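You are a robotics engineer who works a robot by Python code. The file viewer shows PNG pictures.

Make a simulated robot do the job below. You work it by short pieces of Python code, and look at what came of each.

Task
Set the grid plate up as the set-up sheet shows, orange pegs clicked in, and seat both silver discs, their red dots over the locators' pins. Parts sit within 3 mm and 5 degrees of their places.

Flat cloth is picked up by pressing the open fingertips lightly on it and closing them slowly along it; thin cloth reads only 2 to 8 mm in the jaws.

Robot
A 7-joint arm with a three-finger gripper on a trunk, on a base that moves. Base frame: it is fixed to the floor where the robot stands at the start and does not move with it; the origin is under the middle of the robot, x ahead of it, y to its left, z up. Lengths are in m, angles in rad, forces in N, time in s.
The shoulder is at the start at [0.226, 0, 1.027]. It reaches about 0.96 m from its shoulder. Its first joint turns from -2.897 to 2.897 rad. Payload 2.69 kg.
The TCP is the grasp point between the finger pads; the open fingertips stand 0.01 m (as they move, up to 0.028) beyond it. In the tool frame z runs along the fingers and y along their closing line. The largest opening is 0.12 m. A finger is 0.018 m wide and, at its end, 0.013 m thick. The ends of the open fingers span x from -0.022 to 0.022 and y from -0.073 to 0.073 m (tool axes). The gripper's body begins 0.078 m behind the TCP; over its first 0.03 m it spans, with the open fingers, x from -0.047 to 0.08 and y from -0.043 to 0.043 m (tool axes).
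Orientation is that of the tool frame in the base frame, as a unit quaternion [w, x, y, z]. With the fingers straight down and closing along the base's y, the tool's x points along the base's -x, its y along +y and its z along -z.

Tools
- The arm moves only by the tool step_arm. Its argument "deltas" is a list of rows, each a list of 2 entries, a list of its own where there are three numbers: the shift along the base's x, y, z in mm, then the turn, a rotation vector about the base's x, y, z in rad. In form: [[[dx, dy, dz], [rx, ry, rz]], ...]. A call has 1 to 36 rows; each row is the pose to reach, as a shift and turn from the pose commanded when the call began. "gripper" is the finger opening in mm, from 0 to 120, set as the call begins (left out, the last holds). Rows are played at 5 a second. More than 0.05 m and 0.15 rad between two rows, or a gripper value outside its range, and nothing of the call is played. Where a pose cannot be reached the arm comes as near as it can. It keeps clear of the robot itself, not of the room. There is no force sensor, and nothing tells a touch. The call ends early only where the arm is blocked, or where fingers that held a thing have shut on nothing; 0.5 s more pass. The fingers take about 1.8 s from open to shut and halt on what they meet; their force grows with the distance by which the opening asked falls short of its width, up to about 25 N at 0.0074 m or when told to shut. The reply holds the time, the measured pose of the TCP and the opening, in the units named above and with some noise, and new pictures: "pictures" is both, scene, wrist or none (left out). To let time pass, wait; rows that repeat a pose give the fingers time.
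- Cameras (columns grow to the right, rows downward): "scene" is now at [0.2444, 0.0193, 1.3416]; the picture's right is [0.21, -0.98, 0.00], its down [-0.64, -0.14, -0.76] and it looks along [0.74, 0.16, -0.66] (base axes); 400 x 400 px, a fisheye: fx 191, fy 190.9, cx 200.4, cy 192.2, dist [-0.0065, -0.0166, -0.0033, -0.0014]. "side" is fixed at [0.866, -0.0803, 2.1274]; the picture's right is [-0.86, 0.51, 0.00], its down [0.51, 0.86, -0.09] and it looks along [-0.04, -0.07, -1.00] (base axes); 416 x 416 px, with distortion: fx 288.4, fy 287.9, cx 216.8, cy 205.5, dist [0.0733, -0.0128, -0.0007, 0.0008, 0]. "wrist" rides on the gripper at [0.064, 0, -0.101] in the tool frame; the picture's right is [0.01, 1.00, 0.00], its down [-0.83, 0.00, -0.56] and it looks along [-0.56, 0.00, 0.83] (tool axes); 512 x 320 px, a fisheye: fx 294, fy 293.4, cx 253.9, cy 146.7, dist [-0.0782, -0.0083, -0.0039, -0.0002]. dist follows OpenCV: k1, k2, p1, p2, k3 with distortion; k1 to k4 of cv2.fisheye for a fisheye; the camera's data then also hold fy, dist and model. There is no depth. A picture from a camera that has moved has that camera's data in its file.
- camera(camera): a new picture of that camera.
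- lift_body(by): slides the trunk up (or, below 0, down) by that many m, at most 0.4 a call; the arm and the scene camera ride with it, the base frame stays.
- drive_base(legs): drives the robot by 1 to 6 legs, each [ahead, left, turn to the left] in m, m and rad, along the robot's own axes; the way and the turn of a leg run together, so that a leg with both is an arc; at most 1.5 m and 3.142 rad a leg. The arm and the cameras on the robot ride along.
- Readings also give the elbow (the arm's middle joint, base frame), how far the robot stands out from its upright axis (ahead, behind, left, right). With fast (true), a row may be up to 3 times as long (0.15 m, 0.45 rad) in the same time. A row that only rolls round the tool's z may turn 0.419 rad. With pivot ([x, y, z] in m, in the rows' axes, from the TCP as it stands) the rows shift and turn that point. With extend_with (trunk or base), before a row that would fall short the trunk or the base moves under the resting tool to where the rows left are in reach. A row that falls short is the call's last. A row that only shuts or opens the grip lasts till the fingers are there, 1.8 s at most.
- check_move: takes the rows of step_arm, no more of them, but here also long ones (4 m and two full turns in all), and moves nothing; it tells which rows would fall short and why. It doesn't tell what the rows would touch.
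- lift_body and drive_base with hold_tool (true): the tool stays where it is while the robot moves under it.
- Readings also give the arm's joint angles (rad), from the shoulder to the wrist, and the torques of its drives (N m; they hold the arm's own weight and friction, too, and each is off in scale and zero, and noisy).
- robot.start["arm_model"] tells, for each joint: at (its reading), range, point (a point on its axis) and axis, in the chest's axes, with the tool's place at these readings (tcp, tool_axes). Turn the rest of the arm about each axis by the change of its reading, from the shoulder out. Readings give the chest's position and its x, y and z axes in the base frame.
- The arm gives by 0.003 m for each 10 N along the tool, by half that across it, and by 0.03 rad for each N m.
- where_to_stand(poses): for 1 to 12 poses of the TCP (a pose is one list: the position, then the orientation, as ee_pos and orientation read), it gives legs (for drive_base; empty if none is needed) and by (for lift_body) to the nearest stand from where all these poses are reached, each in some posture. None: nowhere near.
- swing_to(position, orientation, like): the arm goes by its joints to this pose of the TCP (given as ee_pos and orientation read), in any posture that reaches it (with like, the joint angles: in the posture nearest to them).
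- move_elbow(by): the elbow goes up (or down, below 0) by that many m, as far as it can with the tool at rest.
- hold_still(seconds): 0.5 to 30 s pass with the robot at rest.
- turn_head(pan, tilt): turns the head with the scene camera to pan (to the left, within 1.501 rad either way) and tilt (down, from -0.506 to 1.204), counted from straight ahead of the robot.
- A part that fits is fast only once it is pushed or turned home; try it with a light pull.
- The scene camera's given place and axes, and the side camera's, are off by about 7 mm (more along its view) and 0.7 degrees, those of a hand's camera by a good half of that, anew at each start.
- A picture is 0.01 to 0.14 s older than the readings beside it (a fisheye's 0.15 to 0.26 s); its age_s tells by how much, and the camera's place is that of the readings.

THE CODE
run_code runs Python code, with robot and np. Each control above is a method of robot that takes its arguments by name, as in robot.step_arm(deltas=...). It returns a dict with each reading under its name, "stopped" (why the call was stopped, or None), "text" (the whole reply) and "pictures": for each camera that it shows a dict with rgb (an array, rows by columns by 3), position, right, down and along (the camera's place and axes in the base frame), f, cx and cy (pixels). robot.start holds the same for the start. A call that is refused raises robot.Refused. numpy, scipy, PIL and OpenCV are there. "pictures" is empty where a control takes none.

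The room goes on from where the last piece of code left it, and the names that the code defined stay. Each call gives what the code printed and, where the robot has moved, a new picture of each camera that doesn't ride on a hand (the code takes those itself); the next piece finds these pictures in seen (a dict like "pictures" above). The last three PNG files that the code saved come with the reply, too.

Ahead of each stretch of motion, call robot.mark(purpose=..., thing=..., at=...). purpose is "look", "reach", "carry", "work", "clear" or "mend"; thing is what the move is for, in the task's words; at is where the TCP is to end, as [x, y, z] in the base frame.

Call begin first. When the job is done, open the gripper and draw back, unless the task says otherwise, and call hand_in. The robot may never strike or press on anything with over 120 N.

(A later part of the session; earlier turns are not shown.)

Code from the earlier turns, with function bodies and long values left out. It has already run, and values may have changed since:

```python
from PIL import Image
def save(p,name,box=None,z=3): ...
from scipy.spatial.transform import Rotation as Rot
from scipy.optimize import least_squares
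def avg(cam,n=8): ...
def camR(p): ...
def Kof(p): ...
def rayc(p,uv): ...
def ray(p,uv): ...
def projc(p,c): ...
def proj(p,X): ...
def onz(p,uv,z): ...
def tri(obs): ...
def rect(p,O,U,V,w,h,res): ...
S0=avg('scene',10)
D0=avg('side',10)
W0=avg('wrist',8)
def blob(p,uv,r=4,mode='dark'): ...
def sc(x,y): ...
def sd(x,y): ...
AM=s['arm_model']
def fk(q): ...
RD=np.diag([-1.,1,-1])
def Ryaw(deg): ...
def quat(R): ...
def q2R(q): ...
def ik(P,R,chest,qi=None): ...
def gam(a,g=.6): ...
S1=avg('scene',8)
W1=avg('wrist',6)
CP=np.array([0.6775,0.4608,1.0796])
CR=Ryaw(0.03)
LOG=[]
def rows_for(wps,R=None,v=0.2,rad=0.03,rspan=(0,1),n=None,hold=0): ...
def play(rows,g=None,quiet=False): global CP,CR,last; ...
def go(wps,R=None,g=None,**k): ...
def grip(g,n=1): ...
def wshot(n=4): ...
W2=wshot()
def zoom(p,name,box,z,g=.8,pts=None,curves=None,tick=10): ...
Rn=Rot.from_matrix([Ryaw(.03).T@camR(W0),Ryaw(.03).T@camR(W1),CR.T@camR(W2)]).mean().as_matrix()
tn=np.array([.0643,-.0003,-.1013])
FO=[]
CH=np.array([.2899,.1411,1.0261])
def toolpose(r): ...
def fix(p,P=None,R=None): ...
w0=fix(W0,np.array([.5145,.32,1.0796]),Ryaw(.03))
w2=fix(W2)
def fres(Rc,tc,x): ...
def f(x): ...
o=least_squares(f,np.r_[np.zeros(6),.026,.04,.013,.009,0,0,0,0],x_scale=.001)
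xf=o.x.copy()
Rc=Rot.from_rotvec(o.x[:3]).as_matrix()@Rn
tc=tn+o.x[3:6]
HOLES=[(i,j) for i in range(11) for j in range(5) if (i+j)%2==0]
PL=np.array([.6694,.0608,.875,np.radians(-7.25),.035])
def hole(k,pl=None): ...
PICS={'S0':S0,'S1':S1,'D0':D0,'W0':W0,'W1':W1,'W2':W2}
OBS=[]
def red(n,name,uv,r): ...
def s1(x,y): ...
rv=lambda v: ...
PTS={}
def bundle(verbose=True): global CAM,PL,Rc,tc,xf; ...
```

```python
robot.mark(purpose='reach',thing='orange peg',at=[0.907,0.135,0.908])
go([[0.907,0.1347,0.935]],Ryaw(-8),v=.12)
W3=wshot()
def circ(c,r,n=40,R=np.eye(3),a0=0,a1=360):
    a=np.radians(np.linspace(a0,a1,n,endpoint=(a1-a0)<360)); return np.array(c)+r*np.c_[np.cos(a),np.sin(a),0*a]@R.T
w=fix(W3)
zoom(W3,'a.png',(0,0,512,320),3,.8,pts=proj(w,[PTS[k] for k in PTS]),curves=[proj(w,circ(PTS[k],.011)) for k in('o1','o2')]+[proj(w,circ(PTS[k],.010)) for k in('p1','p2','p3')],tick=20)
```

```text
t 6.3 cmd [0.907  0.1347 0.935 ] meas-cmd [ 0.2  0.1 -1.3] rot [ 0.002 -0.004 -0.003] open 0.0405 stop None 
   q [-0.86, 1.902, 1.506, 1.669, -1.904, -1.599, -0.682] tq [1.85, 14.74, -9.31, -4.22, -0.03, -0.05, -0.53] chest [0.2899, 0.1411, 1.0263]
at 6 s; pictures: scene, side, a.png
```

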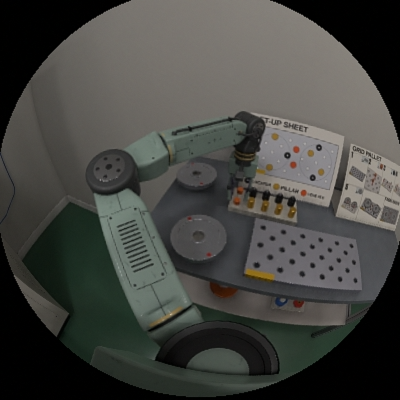

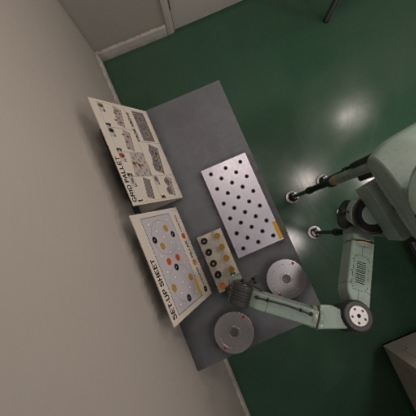

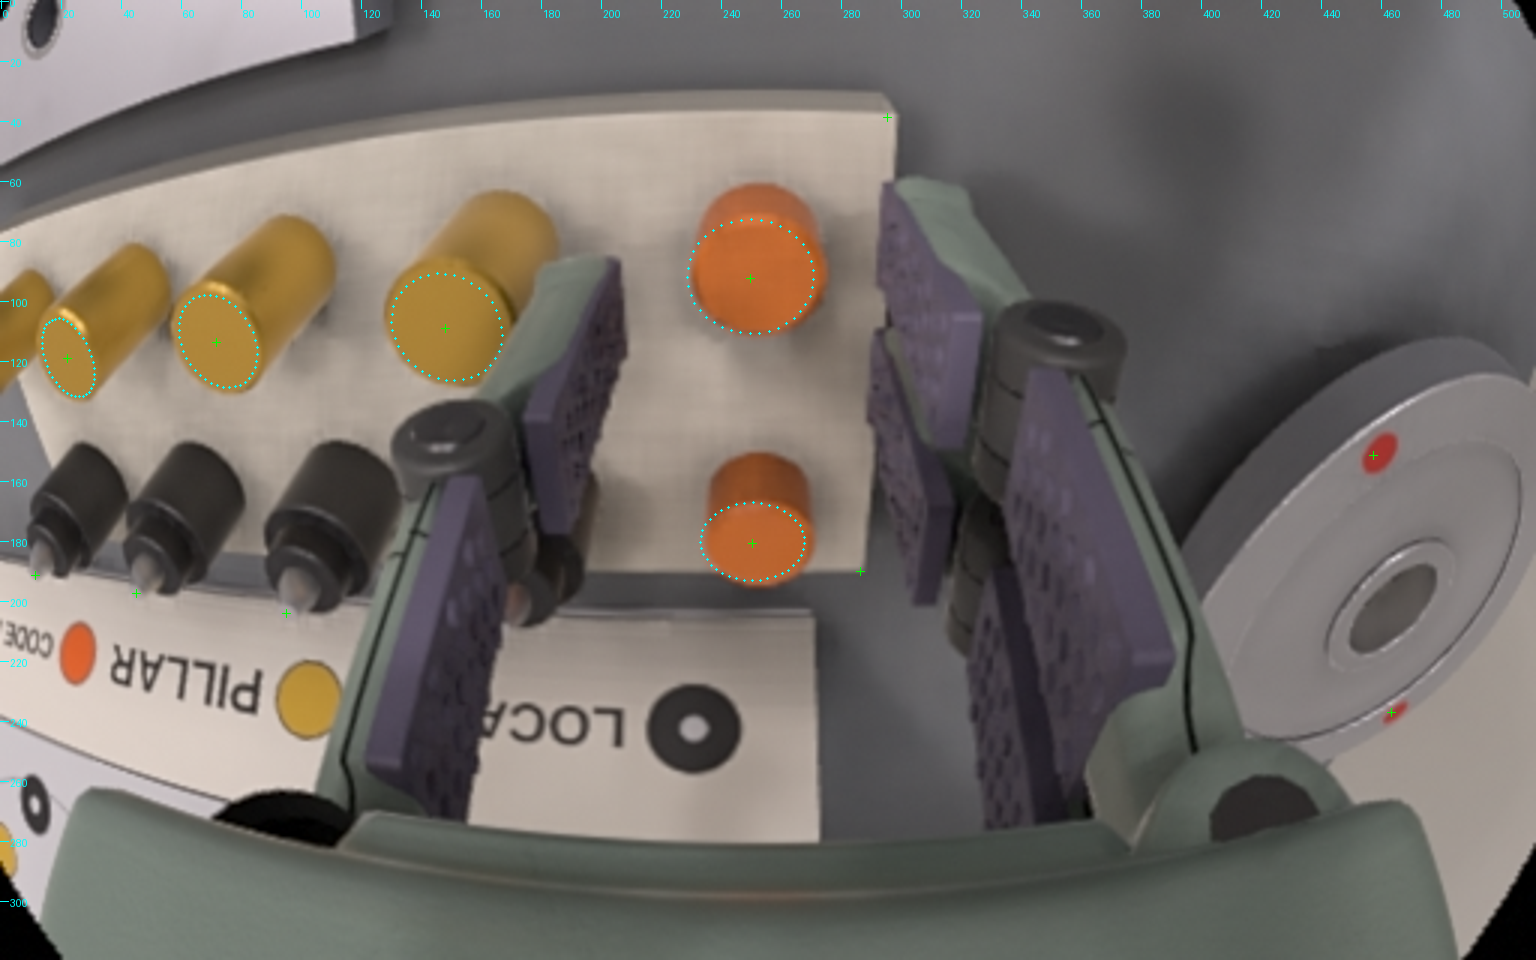

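```python
import inspect
from scipy.ndimage import map_coordinates, gaussian_filter
def edges(p,uv,nrm,span=4,ch=None):
    im=p['f32']; t=np.arange(-span,span+.01,.25)
    P=uv[:,None,:]+t[None,:,None]*nrm[:,None,:]
    if ch is None: v=np.stack([map_coordinates(im[...,c],[P[...,1],P[...,0]],order=3,mode='nearest') for c in range(3)],-1); g=np.linalg.norm(np.gradient(v,axis=1),axis=2)
    else: v=map_coordinates(im@np.array(ch,np.float32),[P[...,1],P[...,0]],order=3,mode='nearest'); g=np.gradient(v,axis=1)
    g=gaussian_filter(g,(0,1.5)); k=g[:,1:-1].argmax(1)+1; i=np.arange(len(uv))
    a,b,c=g[i,k-1],g[i,k],g[i,k+1]; d=np.clip(.5*(a-c)/(a-2*b+c-1e-9),-1,1)
    return uv+(t[k]+d*.25)[:,None]*nrm,b*4
def fitcurves(p,fun,x0,spans=(4,2.5,1.5),ch=None,prior=None,ming=2):
    # fun(x)-> list of 3D polylines (ccw), fitted to image edges
    x=np.array(x0,float)
    for sp in spans:
        cs=[proj(p,c) for c in fun(x)]; uv=np.vstack(cs); tg=np.vstack([np.gradient(c,axis=0) for c in cs]); n=np.c_[-tg[:,1],tg[:,0]]; n/=np.linalg.norm(n,axis=1)[:,None]
        e,g=edges(p,uv,n,sp,ch); H,Wd=p['rgb'].shape[:2]; ok=(g>ming)&(uv[:,0]>2)&(uv[:,0]<Wd-3)&(uv[:,1]>2)&(uv[:,1]<H-3)
        def f(x):
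            d=((proj(p,np.vstack(fun(x)))-e)*n).sum(1)[ok]
            return d if prior is None else np.r_[d,prior(x)]
        o=least_squares(f,x,x_scale=.001,loss='cauchy',f_scale=.4); x=o.x
    return x,np.median(np.abs(o.fun)),e[ok]
W3['P'],W3['R']=toolpose(W3['r']); PICS['W3']=W3
print(W3['P']-CP,Rot.from_matrix(W3['R']@CR.T).as_rotvec())
E=[]
OBS[:]=[o for o in OBS if not(o[0]=='W2' and o[1] in('o1','o2'))]
for n,w_ in(('W2',CAM['W2']),('W3',w)):
  for k in('o1','o2'):
    z=PTS[k][2]
    x,m,e=fitcurves(w_,lambda x:[circ([x[0],x[1],z],x[2],40,a0=-95,a1=80),circ([x[0],x[1],z-x[3]],x[2],30,a0=100,a1=245),circ([x[0],x[1],z+.001],x[2]-.001,30,a0=100,a1=245)],[*PTS[k][:2],.012,.016])
    print(n,k,x*1000,m); OBS.append((n,k,proj(w_,[x[0],x[1],z])[0],.3))
    if n=='W3':E.append(e)
red('W3','d2n',(459.5,151),10);red('W3','d2f',(464.5,237),7)
OBS+=[('W3','rk1',np.array([298.6,37.6]),.7),('W3','rk3',np.array([288,189.3]),.7),('W3','p1',np.array([149,107]),.7),('W3','p2',np.array([72,112.3]),.7),('W3',(2,4),np.array([13,7.5]),1.)]
def bundle(verbose=True):
    global Rc,tc,PL,CAM,xf
    names=sorted({o[1] for o in OBS if isinstance(o[1],str)}); pn=list(PICS)
    x0=np.r_[xf,np.zeros(15),PL,np.zeros(6*len(pn)),np.concatenate([PTS[n] for n in names])]
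    by={n:[o for o in OBS if o[0]==n] for n in pn}
    def unpack(x):
        Rc=rv(x[:3])@Rn; tc=tn+x[3:6]; cams={}
        for i,n in enumerate(pn):
            p=PICS[n]; e=x[34+6*i:40+6*i]
            if n[0]=='W': R=rv(e[:3])@p['R']; pos=p['P']+e[3:]+R@tc; M=R@Rc
            else:
                c=x[14:20] if n[0]=='S' else x[20:26]; M=rv(c[:3]+e[:3])@camR(p); pos=p['position']+c[3:]+e[3:]
            if n in('S0','W0'): B=rv([0,0,x[28]]); M=B@M; pos=B@pos+[x[26],x[27],0]
            cams[n]=(pos,M)
        return Rc,tc,cams,x[29:34],dict(zip(names,x[34+6*len(pn):].reshape(-1,3)))
    def f(x,rep=False):
        Rc,tc,cams,pl,P=unpack(x); out=[fres(Rc,tc,x[6:14])*.7,x[:3]/.007,x[3:6]/.004,x[14:17]/.012,x[17:20]/.008,x[20:23]/.012,x[23:26]/.008,x[26:29]/.0015,[(pl[4]-.035)/.0001]]
        for i,n in enumerate(pn):
            e=x[34+6*i:40+6*i]; out+=[e[:3]/(.002 if n[0]=='W' else .001),e[3:]/(.0006 if n[0]=='W' else .001)]
            X=np.array([P[k] if isinstance(k,str) else hole(k,pl) for _,k,_,_ in by[n]])
            d=projc(PICS[n],(X-cams[n][0])@cams[n][1])-np.array([o[2] for o in by[n]])
            if rep: print(n,len(d),'rms',np.sqrt((d**2).mean()).round(2),'max',by[n][np.abs(d).max(1).argmax()][1],np.abs(d).max().round(2),(e*1000).round(1))
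            out.append((d/np.array([o[3] for o in by[n]])[:,None]).ravel())
        for a in('d1','d2'): out.append([(np.linalg.norm(P[a+'n']-P[a+'f'])-4*pl[4])/.0003,(P[a+'n'][2]-P[a+'f'][2])/.0005])
        for g in(['o1','o2'],['p1','p2','p3','p4'],['rk1','rk2','rk3'],['l2','l3','l4']): out.append([(P[k][2]-P[g[0]][2])/.0003 for k in g[1:]])
        return np.concatenate(out)
    o=least_squares(f,x0,x_scale=.001,loss='soft_l1',f_scale=2); x=o.x; xf=x[:14].copy()
    sdv=np.sqrt(np.diag(np.linalg.inv(o.jac.T@o.jac)))
    Rc,tc,cams,PL,P=unpack(x); PTS.update(P)
    CAM={}
    for n in pn:
        q=dict(PICS[n]); q['position']=cams[n][0]; q['right'],q['down'],q['along']=cams[n][1].T; CAM[n]=q
    f(x,True); print('handeye',x[:6]*1000,sdv[:6]*1000); print('plate',PL,np.degrees(PL[3]),PL[4]*1000,sdv[29:34]*1000)
    if verbose:
        for i,n in enumerate(names): print(n,P[n],(sdv[34+6*len(pn)+3*i:][:3]*1000).round(1))
bundle()
def toolof(c):
    R=camR(c)@Rc.T; return c['position']-R@tc,R
P,R=toolof(CAM['W3']); print('peg in tool',R.T@(PTS['o1']-P),'world d',PTS['o1']-P)
zoom(W3,'a.png',(190,45,310,210),7,.8,curves=E)
```

```text
[ 0.0003 -0.0002 -0.003 ] [ 0.0012 -0.0025 -0.003 ]
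W2 o1 [907.2068 134.6445  12.2495  11.5867] 0.23187531461810634
W2 o2 [967.3683 126.0004  12.2718  13.7235] 0.26283611302081733
W3 o1 [906.3913 135.8879  12.1726  12.5716] 0.4454334300315054
W3 o2 [967.2985 127.2773  12.6318  14.5043] 0.3239414897401449
S0 32 rms 0.1 max d2f 0.28 [-0.1  0.2  0.1  0.1  0.1 -0.1]
S1 34 rms 0.2 max rk2 1.16 [ 0.2 -0.2 -0.2  0.  -0.1  0.2]
D0 44 rms 0.11 max rk3 0.44 [-0. -0. -0.  0.  0. -0.]
W0 13 rms 0.26 max (6, 4) 0.56 [ 0.3 -0.3 -0.5 -0.1 -0.  -0.2]
W1 5 rms 0.08 max d1n 0.13 [-1.4 -0.3 -0.8 -0.1 -0.4  0.3]
W2 15 rms 0.14 max rk1 0.32 [ 0.8  0.3  0.3 -0.3  0.9  0.1]
W3 9 rms 0.24 max (2, 4) 0.63 [ 0.  -0.1  0.2  0.4 -0.4 -0.3]
handeye [-0.4412 -9.5962  3.5565 -2.463   2.3738  0.9694] [1.8502 2.4875 1.8317 1.0859 0.2898 1.9024]
plate [ 0.6725  0.0594  0.8763 -0.1318  0.0351] -7.5502573717375645 35.057232318877084 [1.2202 0.9307 2.1397 2.5913 0.0738]
d1f [0.7834 0.2752 0.9034] [1.3 0.8 2.2]
d1n [0.6691 0.194  0.9033] [1.2 0.8 2.2]
d2f [1.0824 0.3383 0.903 ] [1.5 0.9 2.1]
d2n [0.9581 0.2733 0.903 ] [1.3 0.7 2.1]
l2 [0.9524 0.0278 0.9197] [1.5 1.2 2.3]
l3 [ 0.9454 -0.0219  0.9197] [1.5 1.4 2.3]
l4 [ 0.9386 -0.0714  0.9197] [1.6 1.6 2.3]
o1 [0.9061 0.1356 0.8931] [1.3 0.6 2.4]
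o2 [0.9661 0.1271 0.8931] [1.6 0.6 2.4]
p1 [0.8992 0.086  0.91  ] [1.3 0.7 2.2]
p2 [0.8922 0.0366 0.91  ] [1.3 1.  2.2]
p3 [ 0.8855 -0.0133  0.91  ] [1.3 1.3 2.2]
p4 [ 0.8785 -0.063   0.91  ] [1.4 1.6 2.2]
rk1 [0.8851 0.1641 0.8754] [1.3 0.6 2.4]
rk2 [ 0.8503 -0.0852  0.8755] [1.5 1.8 2.5]
rk3 [0.9944 0.1492 0.8754] [1.8 0.7 2.5]
peg in tool [0.0019 0.0012 0.0386] world d [-0.0016  0.0016 -0.0386]
at 6 s; pictures: a.png
```

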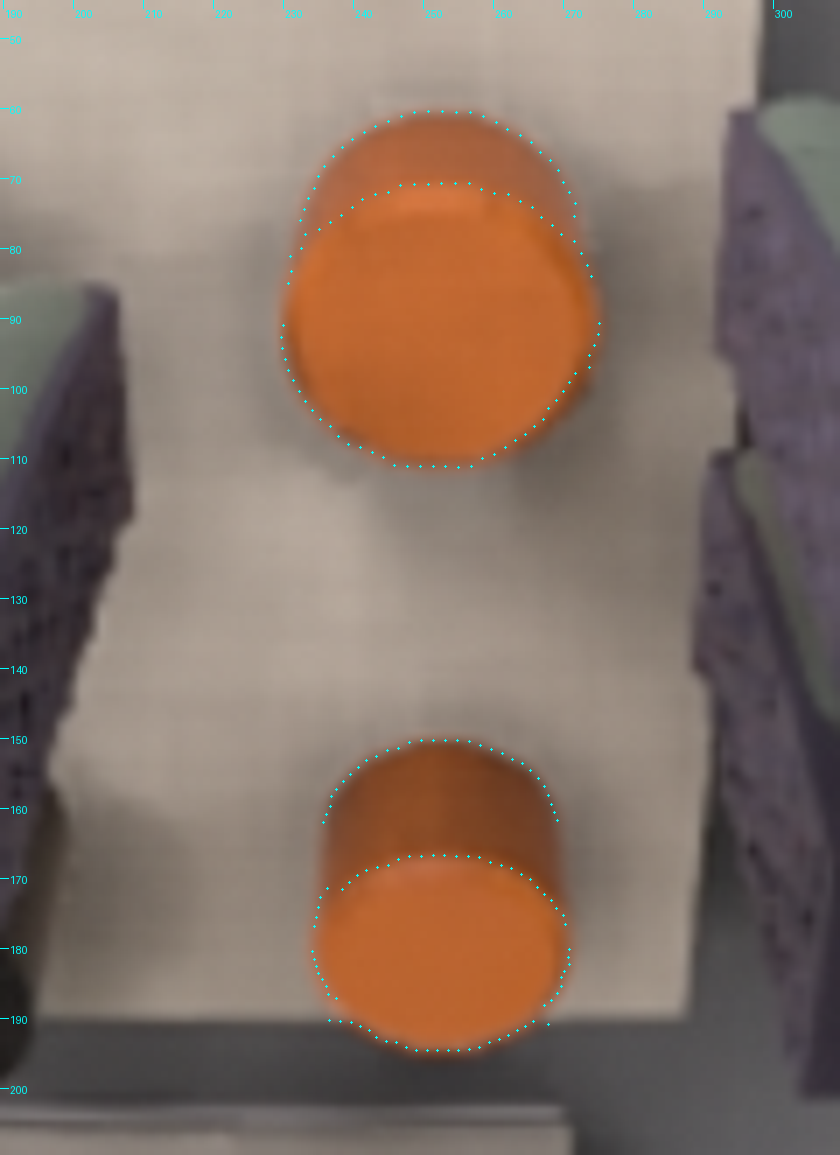

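```python
def rep_tool(p):
    R=camR(p)@Rn.T; return p['position']-R@tn,R
def pnp(p,X,uv,sg=.4,sr=.004,st=.003):
    P0,R0=p['CP'],p['CR']; X=np.array(X); uv=np.array(uv)
    def f(e):
        R=rv(e[:3])@R0; return np.r_[((projc(p,(X-(P0+e[3:]+R@tc))@(R@Rc))-uv)/sg).ravel(),e[:3]/sr,e[3:]/st]
    o=least_squares(f,np.zeros(6),x_scale=.001,loss='soft_l1',f_scale=2); e=o.x
    return P0+e[3:],rv(e[:3])@R0,e,np.sqrt((o.fun[:-6]**2).mean())*sg
for n in('W2','W3'):
    p=PICS[n]; ob=[o for o in OBS if o[0]==n]
    print(n,pnp(p,[PTS[k] if isinstance(k,str) else hole(k) for _,k,_,_ in ob],[o[2] for o in ob])[2]*1000)
    P,R=rep_tool(p); print('  reported',Rot.from_matrix(R@p['CR'].T).as_rotvec()*1000,(P-p['CP'])*1000)
    P,R=rep_tool(p['r']['pictures']['wrist']) if p['r']['pictures'] else (P,R)
    print('  fk',Rot.from_matrix(p['R']@p['CR'].T).as_rotvec()*1000,(p['P']-p['CP'])*1000)
W3b=wshot(); P,R=rep_tool(W3b); print('now',Rot.from_matrix(R@CR.T).as_rotvec()*1000,(P-CP)*1000, blob(W3b,(459.5,151),10,'red'),blob(W3,(459.5,151),10,'red'))
print(robot.check_move(deltas=[[[0,0,-20],[0,0,0]]]))
```

```text
W2 [ 2.7471 -0.9633 -1.2502 -0.3373  1.13   -0.013 ]
  reported [ 0.5356 -1.4587 -0.6911] [-0.7423 -0.2416  0.9884]
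  fk [ 1.8402 -2.3078 -1.5103] [-0.07    0.2177 -0.245 ]
W3 [ 2.122  -2.4023 -2.7699  0.7755 -0.6737 -3.4053]
  reported [ 0.5172 -1.1759  0.1486] [ 0.1363 -0.2899 -2.4295]
  fk [ 1.193  -2.5291 -3.0246] [ 0.2568 -0.2421 -3.0222]
now [ 0.5172 -1.1759  0.1486] [ 0.1363 -0.2899 -2.4295] [459.501  150.6229] [459.5048 150.6394]
{'stopped': None, 'text': 'every row is in reach', 'every row is in reach': '', 'pictures': {}}
at 6 s; pictures: scene, side
```

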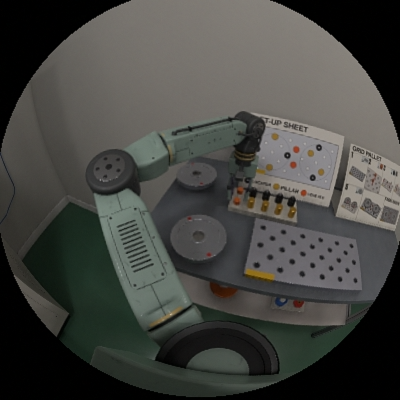

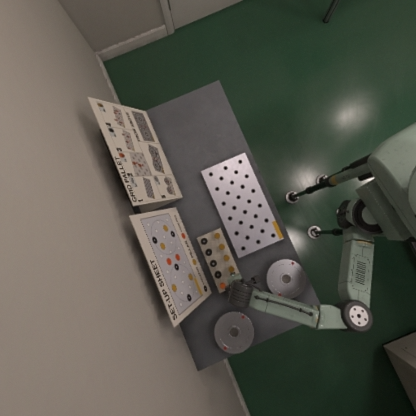

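```python
def play(rows,g=None,quiet=False):
    global CP,CR,last
    kw={} if g is None else {'gripper':g}
    r=robot.step_arm(deltas=rows,**kw); last=r
    CP=CP+np.array(rows[-1][0])/1000; CR=Rot.from_rotvec(rows[-1][1]).as_matrix()@CR
    LOG.append((CP.copy(),CR.copy(),r))
    P,R=toolpose(r)
    print('t',r['time_s'],'cmd',CP,'ee',((np.array(r['ee_pos'])-CP)*1000).round(1),'fk',((P-CP)*1000).round(1),(Rot.from_matrix(R@CR.T).as_rotvec()*1000).round(0),'open',r['opening'],'tq',r['joint torques'],'ch',((r['chest position']-CH)*1000).round(1))
    if r['stopped']: print(r['text']); raise RuntimeError(r['stopped'])
    return r
go([[0.9057,0.136,0.909]],v=.06)
W4=wshot()
P,R=toolpose(last); print(P)
if abs(P[2]-.9075)<.003:
    grip(0)
    W5=wshot()
    zoom(W5,'b.png',(100,20,400,240),4,.7,tick=20)
zoom(W4,'a.png',(100,20,400,240),4,.7,tick=20)
```

```text
t 7.2 cmd [0.9057 0.136  0.909 ] ee [ 0.2 -0.2  0.8] fk [ 0.8 -0.1 -0.9] [ 1. -5.  1.] open 0.0405 tq [2.15, 14.12, -9.18, -3.68, -0.01, -0.01, -0.42] ch [0.1 0.1 0.2]
[0.9065 0.1359 0.9081]
t 8.2 cmd [0.9057 0.136  0.909 ] ee [ 0.1 -0.1  0.6] fk [ 0.2 -0.5 -1.2] [ 2. -4. -1.] open 0.0219 tq [2.35, 14.79, -9.14, -4.2, -0.03, -0.11, -0.51] ch [0.1 0.1 0.2]
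at 8 s; pictures: scene, side, b.png, a.png
```

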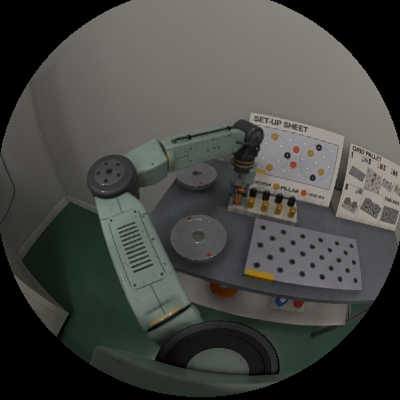

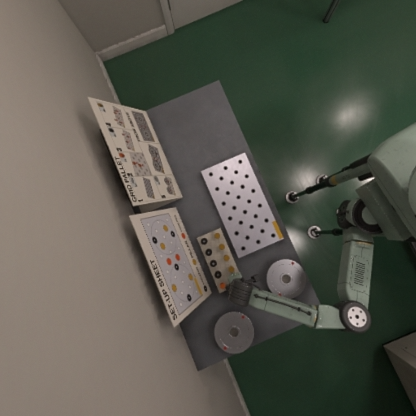

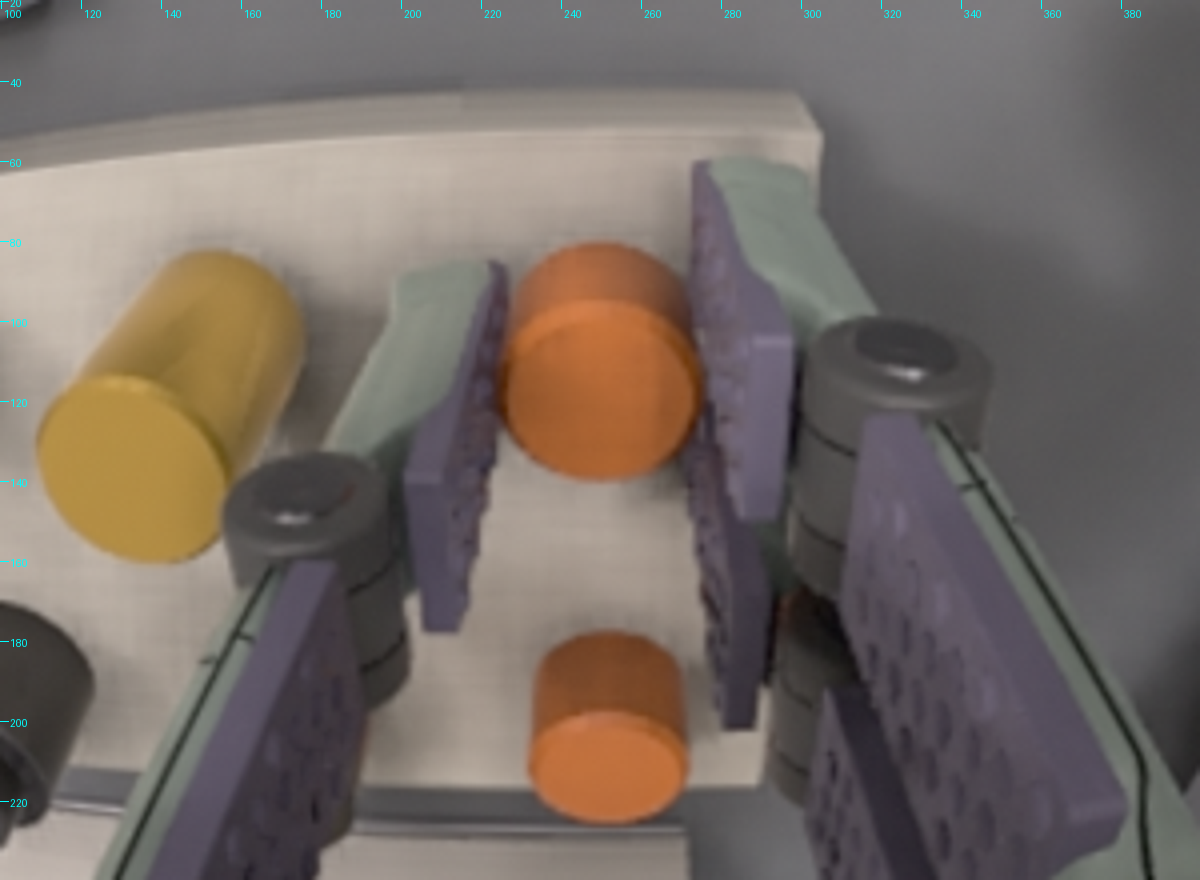

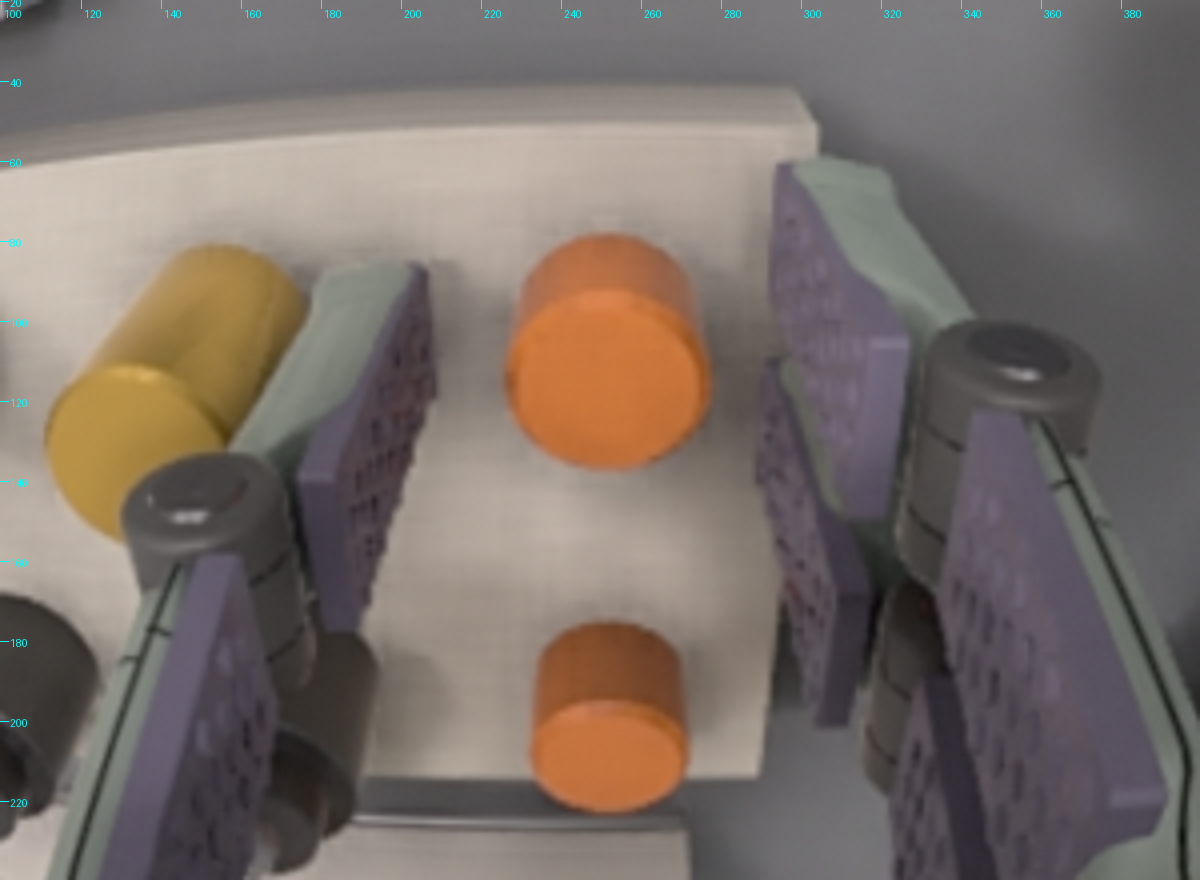

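```python
H=hole((5,3)); print(H)
robot.mark(purpose='carry',thing='orange peg',at=[H[0],H[1],0.909])
go([[CP[0],CP[1],0.985],[H[0],H[1],0.985],[H[0],H[1],0.95]],v=.18,rad=.035)
W6=wshot()
w=fix(W6)
zoom(W6,'a.png',(0,0,512,320),3,.8,curves=[proj(w,circ(hole(k),.008,16)) for k in HOLES],tick=20)
S=avg('scene',6); uv=proj(S,CP)[0].astype(int)
zoom(S,'b.png',(uv[0]-40,uv[1]-30,uv[0]+40,uv[1]+45),12,.7)
```

```text
[ 0.7537 -0.1282  0.8763]
t 11.7 cmd [ 0.7537 -0.1282  0.95  ] ee [1.3 0.8 0.2] fk [ 0.4  0.7 -0.9] [-1.  2. -1.] open 0.0219 tq [2.05, 12.49, -8.93, -4.01, 0.0, 0.01, -0.51] ch [ 0.1  0.  -0.3]
at 12 s; pictures: scene, side, a.png, b.png
```

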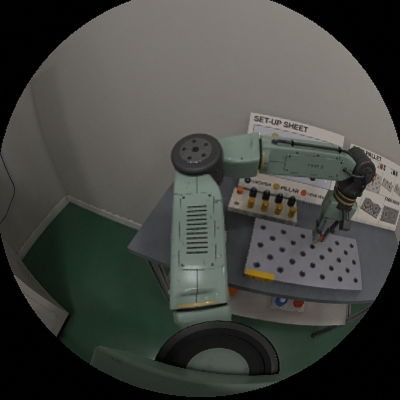

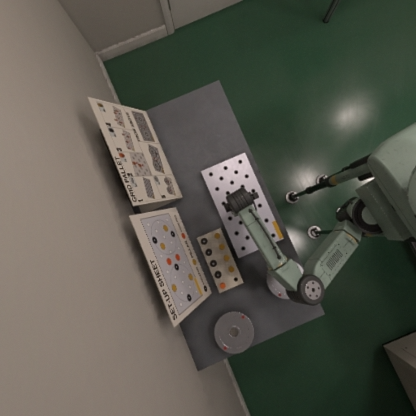

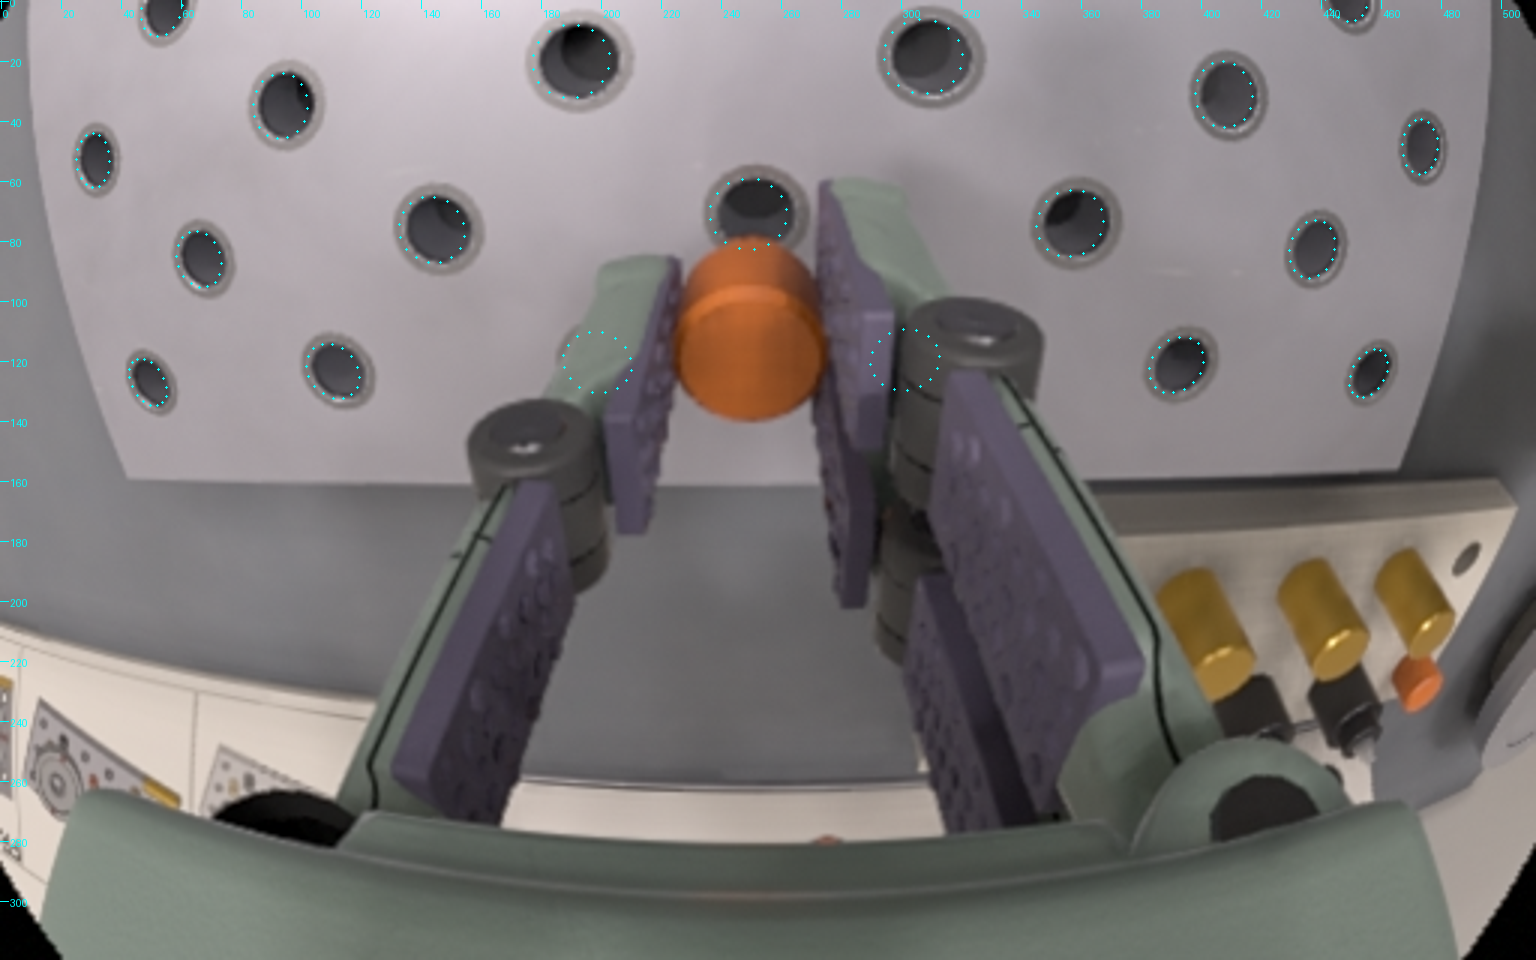

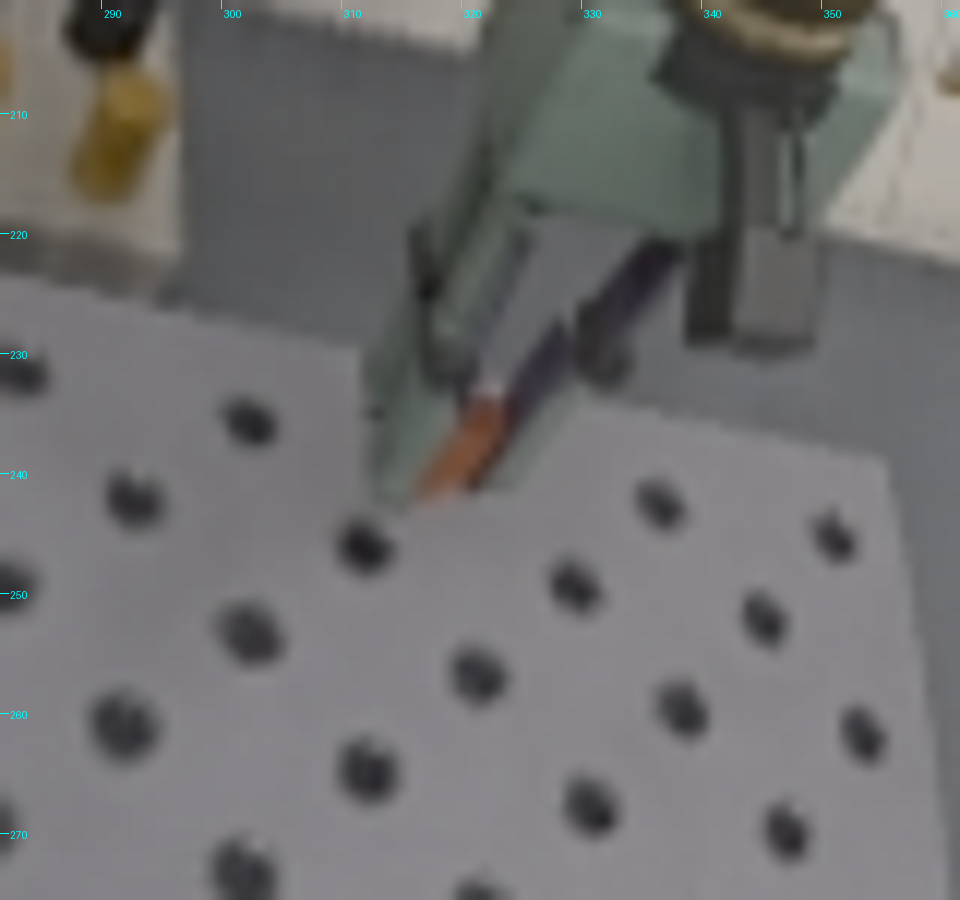

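```python
def holefit(p,w,keys=None,r0=.0085,verbose=False):
    out={}
    for k in keys or HOLES:
        h=hole(k); uv=proj(w,circ(h,.010,8))
        if uv[:,0].min()<8 or uv[:,0].max()>503 or uv[:,1].min()<1 or uv[:,1].max()>260: continue
        try: x,m,e=fitcurves(w,lambda x:[circ([x[0],x[1],h[2]-.001],x[2],36)],[h[0],h[1],r0],spans=(5,2.5,1.5),ch=[1/3,1/3,1/3],ming=8)
        except Exception as ex: continue
        ok=len(e)>=32 and m<.25 and abs(x[2]-r0)<.0006
        if verbose: print(k,((x-[*h[:2],0])*1000).round(2),round(m,2),len(e),ok)
        if ok: out[k]=proj(w,[x[0],x[1],h[2]])[0]
    return out
hs=holefit(W6,w,verbose=True)
ims=[zoom(p,None,(215,65,290,150),9,.8) for p in(W5,W6)]
def cat(ims,name):
    o=Image.new('RGB',(sum(i.width for i in ims),max(i.height for i in ims))); x=0
    for i in ims: o.paste(i,(x,0)); x+=i.width
    o.save(name)
cat(ims,'a.png')
```

```text
(0, 2) [0.5  0.17 9.49] 0.27 36 False
(0, 4) [0.27 1.93 7.92] 0.11 36 True
(1, 3) [0.29 1.97 7.93] 0.12 36 True
(2, 2) [0.25 1.99 8.  ] 0.08 36 True
(2, 4) [0.48 1.81 7.9 ] 0.1 36 False
(3, 3) [0.32 1.83 8.  ] 0.1 36 True
(4, 2) [0.29 1.74 8.08] 0.12 36 True
(4, 4) [0.48 6.08 9.59] 0.32 10 False
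(5, 3) [0.38 1.47 8.02] 0.17 32 True
(6, 2) [0.19 1.45 8.16] 0.12 36 True
(6, 4) [ 3.09  3.4  14.44] 0.12 8 False
(7, 3) [0.37 1.15 8.05] 0.08 36 True
(8, 2) [0.22 1.02 8.1 ] 0.06 36 True
(8, 4) [0.49 0.97 8.01] 0.08 36 True
(9, 3) [0.34 0.8  7.97] 0.08 36 True
(10, 2) [0.19 0.68 7.94] 0.07 36 True
(10, 4) [0.54 0.51 7.92] 0.12 36 True
at 12 s; pictures: a.png
```

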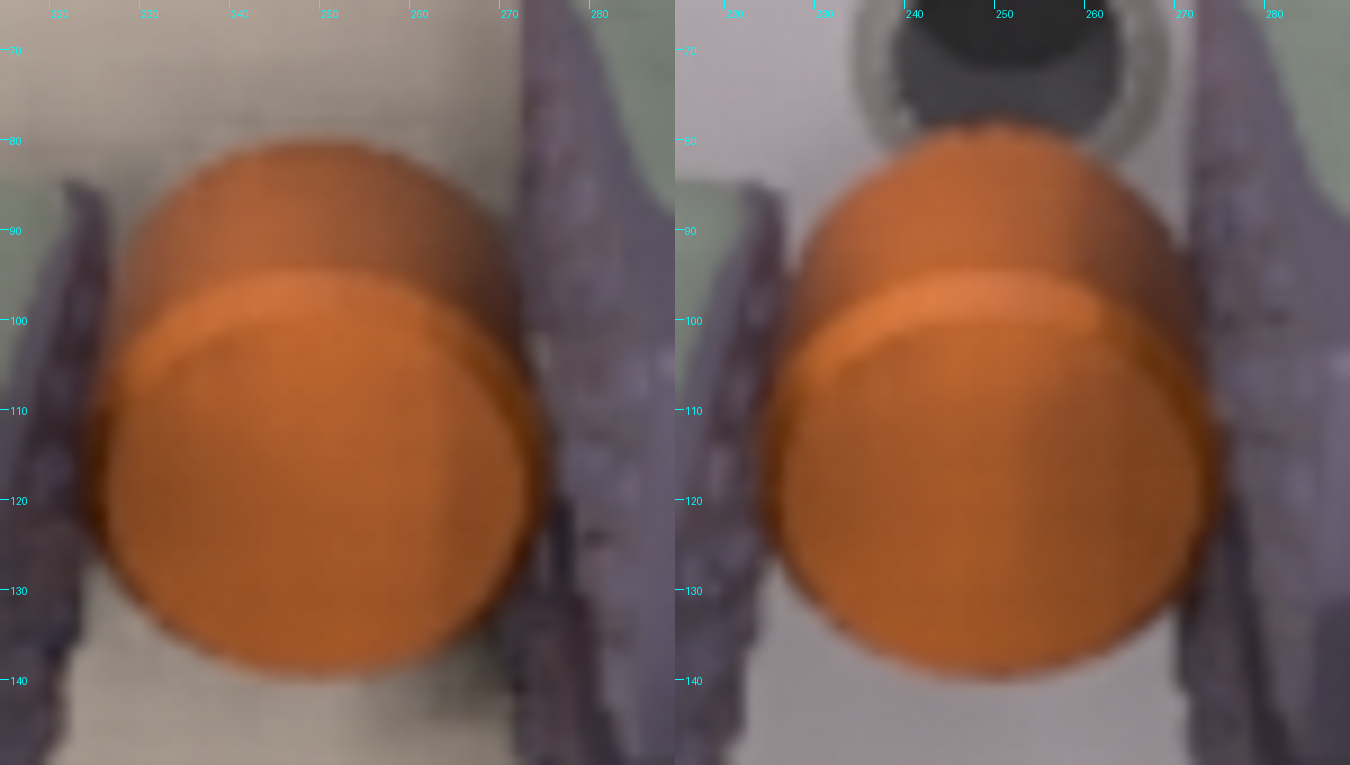

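```python
hs=holefit(W6,w,r0=.008)
def addpic(n,p,hs):
    p['P'],p['R']=toolpose(p['r']); PICS[n]=p
    for k,uv in hs.items(): OBS.append((n,k,np.array(uv,float),.25 if not isinstance(k,str) else .6))
addpic('W6',W6,hs)
w4=fix(W4); o4={}
for k in('o1','o2'):
    z=PTS[k][2]
    x,m,e=fitcurves(w4,lambda x:[circ([x[0],x[1],z],x[2],60)],[*PTS[k][:2],.012],spans=(4,3,2)); print(k,x,m); o4[k]=proj(w4,[x[0],x[1],z])[0]
o4['rk1']=(304,50);o4['rk3']=(289.2,213.6)
addpic('W4',W4,o4)
bundle()
def incam(p): return fix(p,np.zeros(3),RD)   # frame: TCP origin, x ahead, y left, z up
def fit_or(p):
    wt=incam(p)
    x,m,e=fitcurves(wt,lambda x:[circ([x[0],x[1],x[2]],.012,24,a0=120,a1=240),circ([x[0],x[1],x[2]+x[4]],.012-x[4],24,a0=120,a1=240),circ([x[0],x[1],x[2]],.012,24,a0=-60,a1=60),circ([x[0],x[1],x[3]],.012,24,a0=115,a1=245)],[0,0,-.015,-.033,.002],spans=(3,2,1.5))
    return x,m,e
for p in(W5,W6):
    x,m,e=fit_or(p); print(x*1000,m)
zoom(W6,'a.png',(215,65,290,150),9,.8,curves=[e])
P,R=toolof(CAM['W6']); print(P,P-CP,Rot.from_matrix(R@CR.T).as_rotvec(),hole((5,3)))
```

```text
o1 [0.9069 0.137  0.0115] 0.15852508786820535
o2 [0.9667 0.1286 0.0116] 0.21859388440745686
S0 32 rms 0.1 max d2f 0.29 [-0.1  0.2  0.1  0.   0.1 -0.1]
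S1 34 rms 0.2 max rk2 1.3 [ 0.1 -0.2 -0.2  0.  -0.1  0.1]
D0 44 rms 0.12 max rk3 0.58 [-0.  -0.  -0.   0.   0.  -0.1]
W0 13 rms 0.26 max (6, 4) 0.58 [-0.1 -0.4 -0.4 -0.   0.  -0.1]
W1 5 rms 0.08 max d1n 0.14 [-1.7 -0.3 -0.6 -0.1 -0.4  0.3]
W2 15 rms 0.15 max rk3 0.38 [ 0.9  0.6  0.3 -0.3  1.4  0.1]
W3 9 rms 0.36 max (2, 4) 0.93 [-0.   0.2  0.4  0.5  0.2 -0.1]
W6 14 rms 0.06 max (0, 4) 0.12 [ 0.5 -0.2 -0.2 -0.  -0.3 -0.2]
W4 4 rms 0.45 max o1 0.78 [ 0.3 -0.6 -0.6 -0.1 -0.6  0. ]
handeye [ -1.2244 -10.3482   3.2661  -2.3372   2.2716   0.9485] [1.3343 1.9969 1.4618 1.0769 0.2206 1.894 ]
plate [ 0.6726  0.0605  0.877  -0.1316  0.035 ] -7.541024111092464 35.013396105672214 [1.127  0.5614 1.9935 1.7643 0.0609]
d1f [0.7834 0.2758 0.904 ] [1.3 0.7 2.1]
d1n [0.6692 0.1947 0.904 ] [1.2 0.7 2.1]
d2f [1.082  0.3387 0.9036] [1.4 0.7 2.1]
d2n [0.9579 0.2738 0.9035] [1.3 0.6 2.1]
l2 [0.9521 0.0287 0.9202] [1.5 1.  2.2]
l3 [ 0.9451 -0.0207  0.9202] [1.4 1.3 2.2]
l4 [ 0.9383 -0.0701  0.9202] [1.5 1.5 2.2]
o1 [0.9056 0.1364 0.8946] [1.3 0.4 2.3]
o2 [0.9651 0.128  0.8946] [1.5 0.5 2.3]
p1 [0.8991 0.0869 0.9107] [1.2 0.6 2.1]
p2 [0.8921 0.0377 0.9107] [1.2 0.8 2.1]
p3 [ 0.8853 -0.0121  0.9106] [1.3 1.1 2.1]
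p4 [ 0.8784 -0.0616  0.9107] [1.3 1.4 2.1]
rk1 [0.8848 0.1646 0.8753] [1.2 0.5 2.3]
rk2 [ 0.8504 -0.0845  0.8753] [1.4 1.6 2.3]
rk3 [0.9945 0.1498 0.8753] [1.7 0.6 2.3]
[  3.0515   0.1549 -17.5103 -35.1183   0.0008] 0.14341783666396668
[  3.1676   0.1644 -17.6181 -35.5732  -0.0117] 0.13923601612733347
[ 0.7542 -0.1278  0.9488] [ 0.0004  0.0004 -0.0012] [-0.0003  0.0015 -0.0008] [ 0.7538 -0.1268  0.877 ]
at 12 s; pictures: a.png
```

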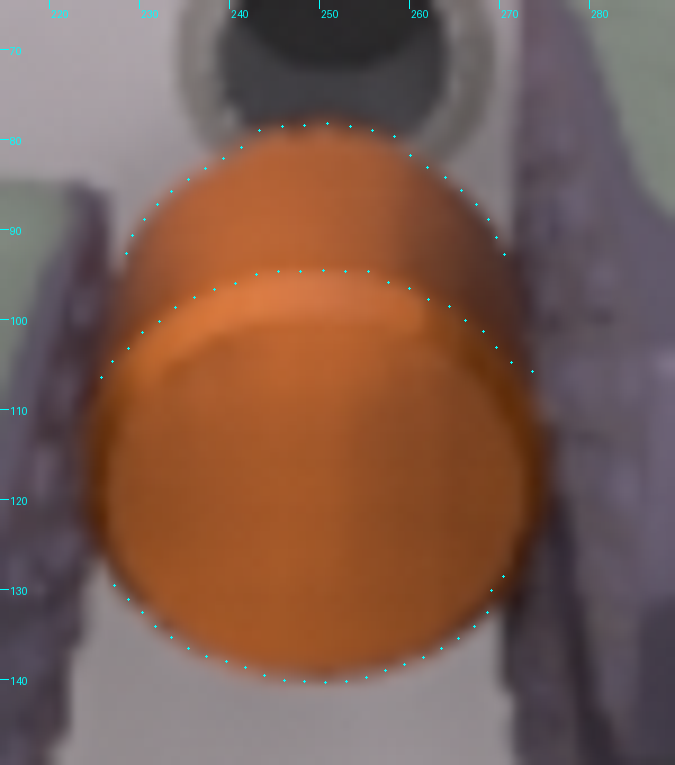

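```python
from scipy.spatial import ConvexHull
def sil(w,c,prof,R=np.eye(3),n=72):
    X=np.vstack([circ(np.array(c)+R@[0,0,z],r,n,R) for r,z in prof]); uv=proj(w,X); return uv[ConvexHull(uv).vertices]
def resamp(poly,step=2.):
    p=np.vstack([poly,poly[:1]]); sl=np.r_[0,np.cumsum(np.linalg.norm(np.diff(p,axis=0),axis=1))]; t=np.arange(0,sl[-1],step)
    q=np.c_[np.interp(t,sl,p[:,0]),np.interp(t,sl,p[:,1])]; tg=np.roll(q,-1,0)-np.roll(q,1,0); n=np.c_[tg[:,1],-tg[:,0]]; return q,n/np.linalg.norm(n,axis=1)[:,None]
def sdist(poly,e):
    d=np.roll(poly,-1,0)-poly; n=np.c_[d[:,1],-d[:,0]]; n/=np.linalg.norm(n,axis=1)[:,None]
    return (e@n.T-(poly*n).sum(1)).max(1)
def fitsil(items,x0,spans=(3,2,1.5),prior=None):
    x=np.array(x0,float)
    for sp in spans:
        Es=[]
        for w,fn in items:
            q,n=resamp(fn(w,x)); e,g=edges(w,q,n,sp); Es.append(e[(g>4)&(q[:,0]>2)&(q[:,1]>2)&(q[:,0]<509)])
        o=least_squares(lambda x:np.concatenate([sdist(fn(w,x),e) for (w,fn),e in zip(items,Es)]+([prior(x)] if prior else [])),x,x_scale=.001,loss='cauchy',f_scale=.3); x=o.x
    return x,[np.median(np.abs(sdist(fn(w,x),e))).round(2) for (w,fn),e in zip(items,Es)],Es
def oprof(x): return [(x[0],x[1]),(x[0],x[2]),(x[0]-.0015,x[2]+.0015)]
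it=[(CAM[n],lambda w,x:sil(w,[x[3],x[4],0],oprof(x))) for n in('W2','W3','W4')]+[(CAM[n],lambda w,x:sil(w,[x[5],x[6],0],oprof(x))) for n in('W2','W3','W4','W6')]
xo,m,Es=fitsil(it,[.012,.8755,.893,.906,.1364,.966,.128]); print(xo*1000,m)
def pprof(x): return [(x[0],x[1]),(x[0],x[2]-.001),(x[0]-.001,x[2])]
it=[(CAM[n],lambda w,x:sil(w,[x[3],x[4],0],pprof(x))) for n in('W2','W3','W4','W6')]+[(CAM[n],lambda w,x:sil(w,[x[5],x[6],0],pprof(x))) for n in('W2','W3','W4','W6')]+[(CAM[n],lambda w,x:sil(w,[x[7],x[8],0],pprof(x))) for n in('W2','W3','W6')]+[(CAM[n],lambda w,x:sil(w,[x[9],x[10],0],pprof(x))) for n in('W2',)]
xp,m,Es2=fitsil(it,[.011,.8755,.9107,*PTS['p1'][:2],*PTS['p2'][:2],*PTS['p3'][:2],*PTS['p4'][:2]]); print(xp*1000,m)
c=CAM['W6']
zoom(W6,'a.png',(375,150,512,270),9,.8,curves=[resamp(sil(c,[xo[5],xo[6],0],oprof(xo)),1)[0],proj(c,circ([xo[3],xo[4],.8755],.008))]+[resamp(sil(c,[xp[3+2*i],xp[4+2*i],0],pprof(xp)),1)[0] for i in range(3)],pts=proj(c,[PTS['rk1'],PTS['l2']]))
```

```text
[ 11.4676 875.1688 892.742  907.1873 136.2442 967.5576 127.7643] [np.float64(0.23), np.float64(0.27), np.float64(0.22), np.float64(0.29), np.float64(0.21), np.float64(0.21), np.float64(1.4)]
[ 11.6068 876.8265 911.8175 899.3878  86.9987 892.4547  37.38   885.3874 -12.5007 878.5348 -62.2062] [np.float64(0.39), np.float64(0.43), np.float64(0.87), np.float64(0.18), np.float64(0.37), np.float64(0.22), np.float64(1.25), np.float64(0.16), np.float64(0.23), np.float64(0.22), np.float64(0.31), np.float64(0.08)]
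at 12 s; pictures: a.png
```

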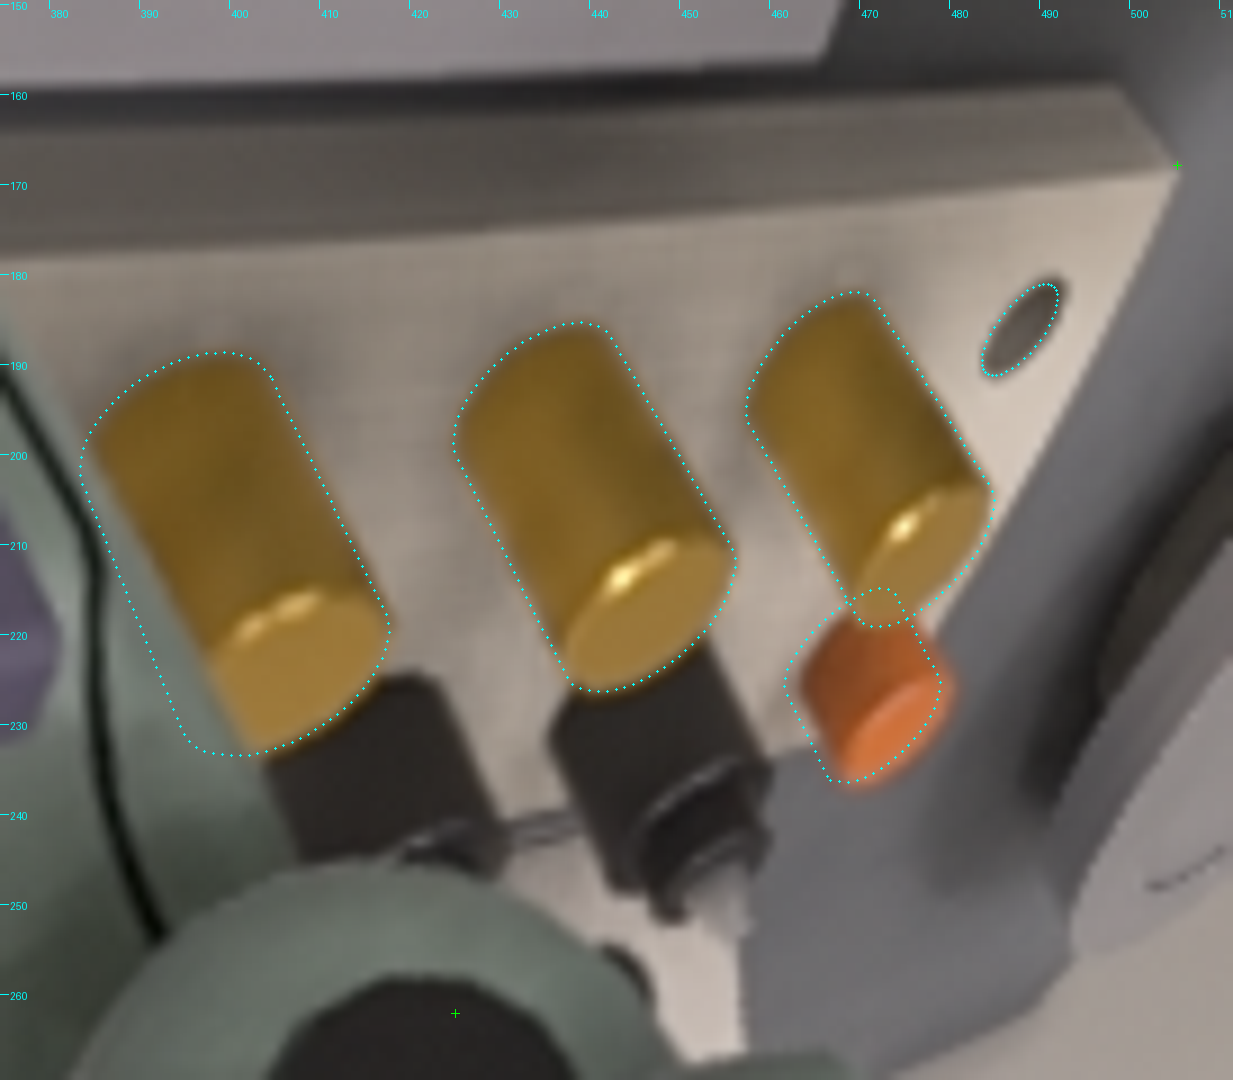

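```python
it=[(CAM[n],lambda w,x:sil(w,[x[3],x[4],0],oprof(x))) for n in('W2','W3','W4')]+[(CAM[n],lambda w,x:sil(w,[x[5],x[6],0],oprof(x))) for n in('W2','W3','W4','W6','W6','W6')]
xo,m,Es=fitsil(it,[.0112,.879,.896,.9055,.1364,.965,.128]); print(xo*1000,m)
zoom(W6,'a.png',(430,170,512,260),12,.8,curves=[resamp(sil(c,[xo[5],xo[6],0],oprof(xo)),1)[0],proj(c,circ([xo[3],xo[4],.877],.008))])
x,m,e=fitcurves(c,lambda x:[circ([x[0],x[1],.877],x[2],36)],[xo[3],xo[4],.008],spans=(2,1.5,1.5),ch=[1/3]*3); print('rack hole',x*1000,m)
def fit_or(p,r=.011):
    wt=incam(p)
    return fitcurves(wt,lambda x:[circ([x[0],x[1],x[2]],r,24,a0=120,a1=240),circ([x[0],x[1],x[2]],r,40,a0=-90,a1=90),circ([x[0],x[1],x[3]],r,24,a0=115,a1=245)],[-.062+.0651*r/.012,0,.1003-.1179*r/.012,.1003-.136*r/.012],spans=(2,1.5,1.5))
for r_ in(.011,.0112,.0115,.012):
    x,m,e=fit_or(W6,r_); print(r_,x*1000,m)
zoom(W6,'b.png',(215,65,290,150),9,.8,curves=[e])
```

```text
[ 11.2835 877.3007 894.859  906.2689 136.4049 965.7791 128.0646] [np.float64(0.22), np.float64(0.28), np.float64(0.32), np.float64(0.36), np.float64(0.28), np.float64(0.45), np.float64(0.13), np.float64(0.13), np.float64(0.13)]
rack hole [905.2235 134.964    8.7651] 0.09090633276030405
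0.011 [ -2.2214   0.3255  -7.8677 -24.3593] 0.19138130307118056
0.0112 [ -1.1352   0.2956  -9.8353 -26.6266] 0.19135869650159198
0.0115 [  0.494    0.2507 -12.7865 -30.0276] 0.1913380103832389
0.012 [  3.2095   0.1759 -17.7055 -35.6961] 0.1913269498441294
at 12 s; pictures: a.png, b.png
```

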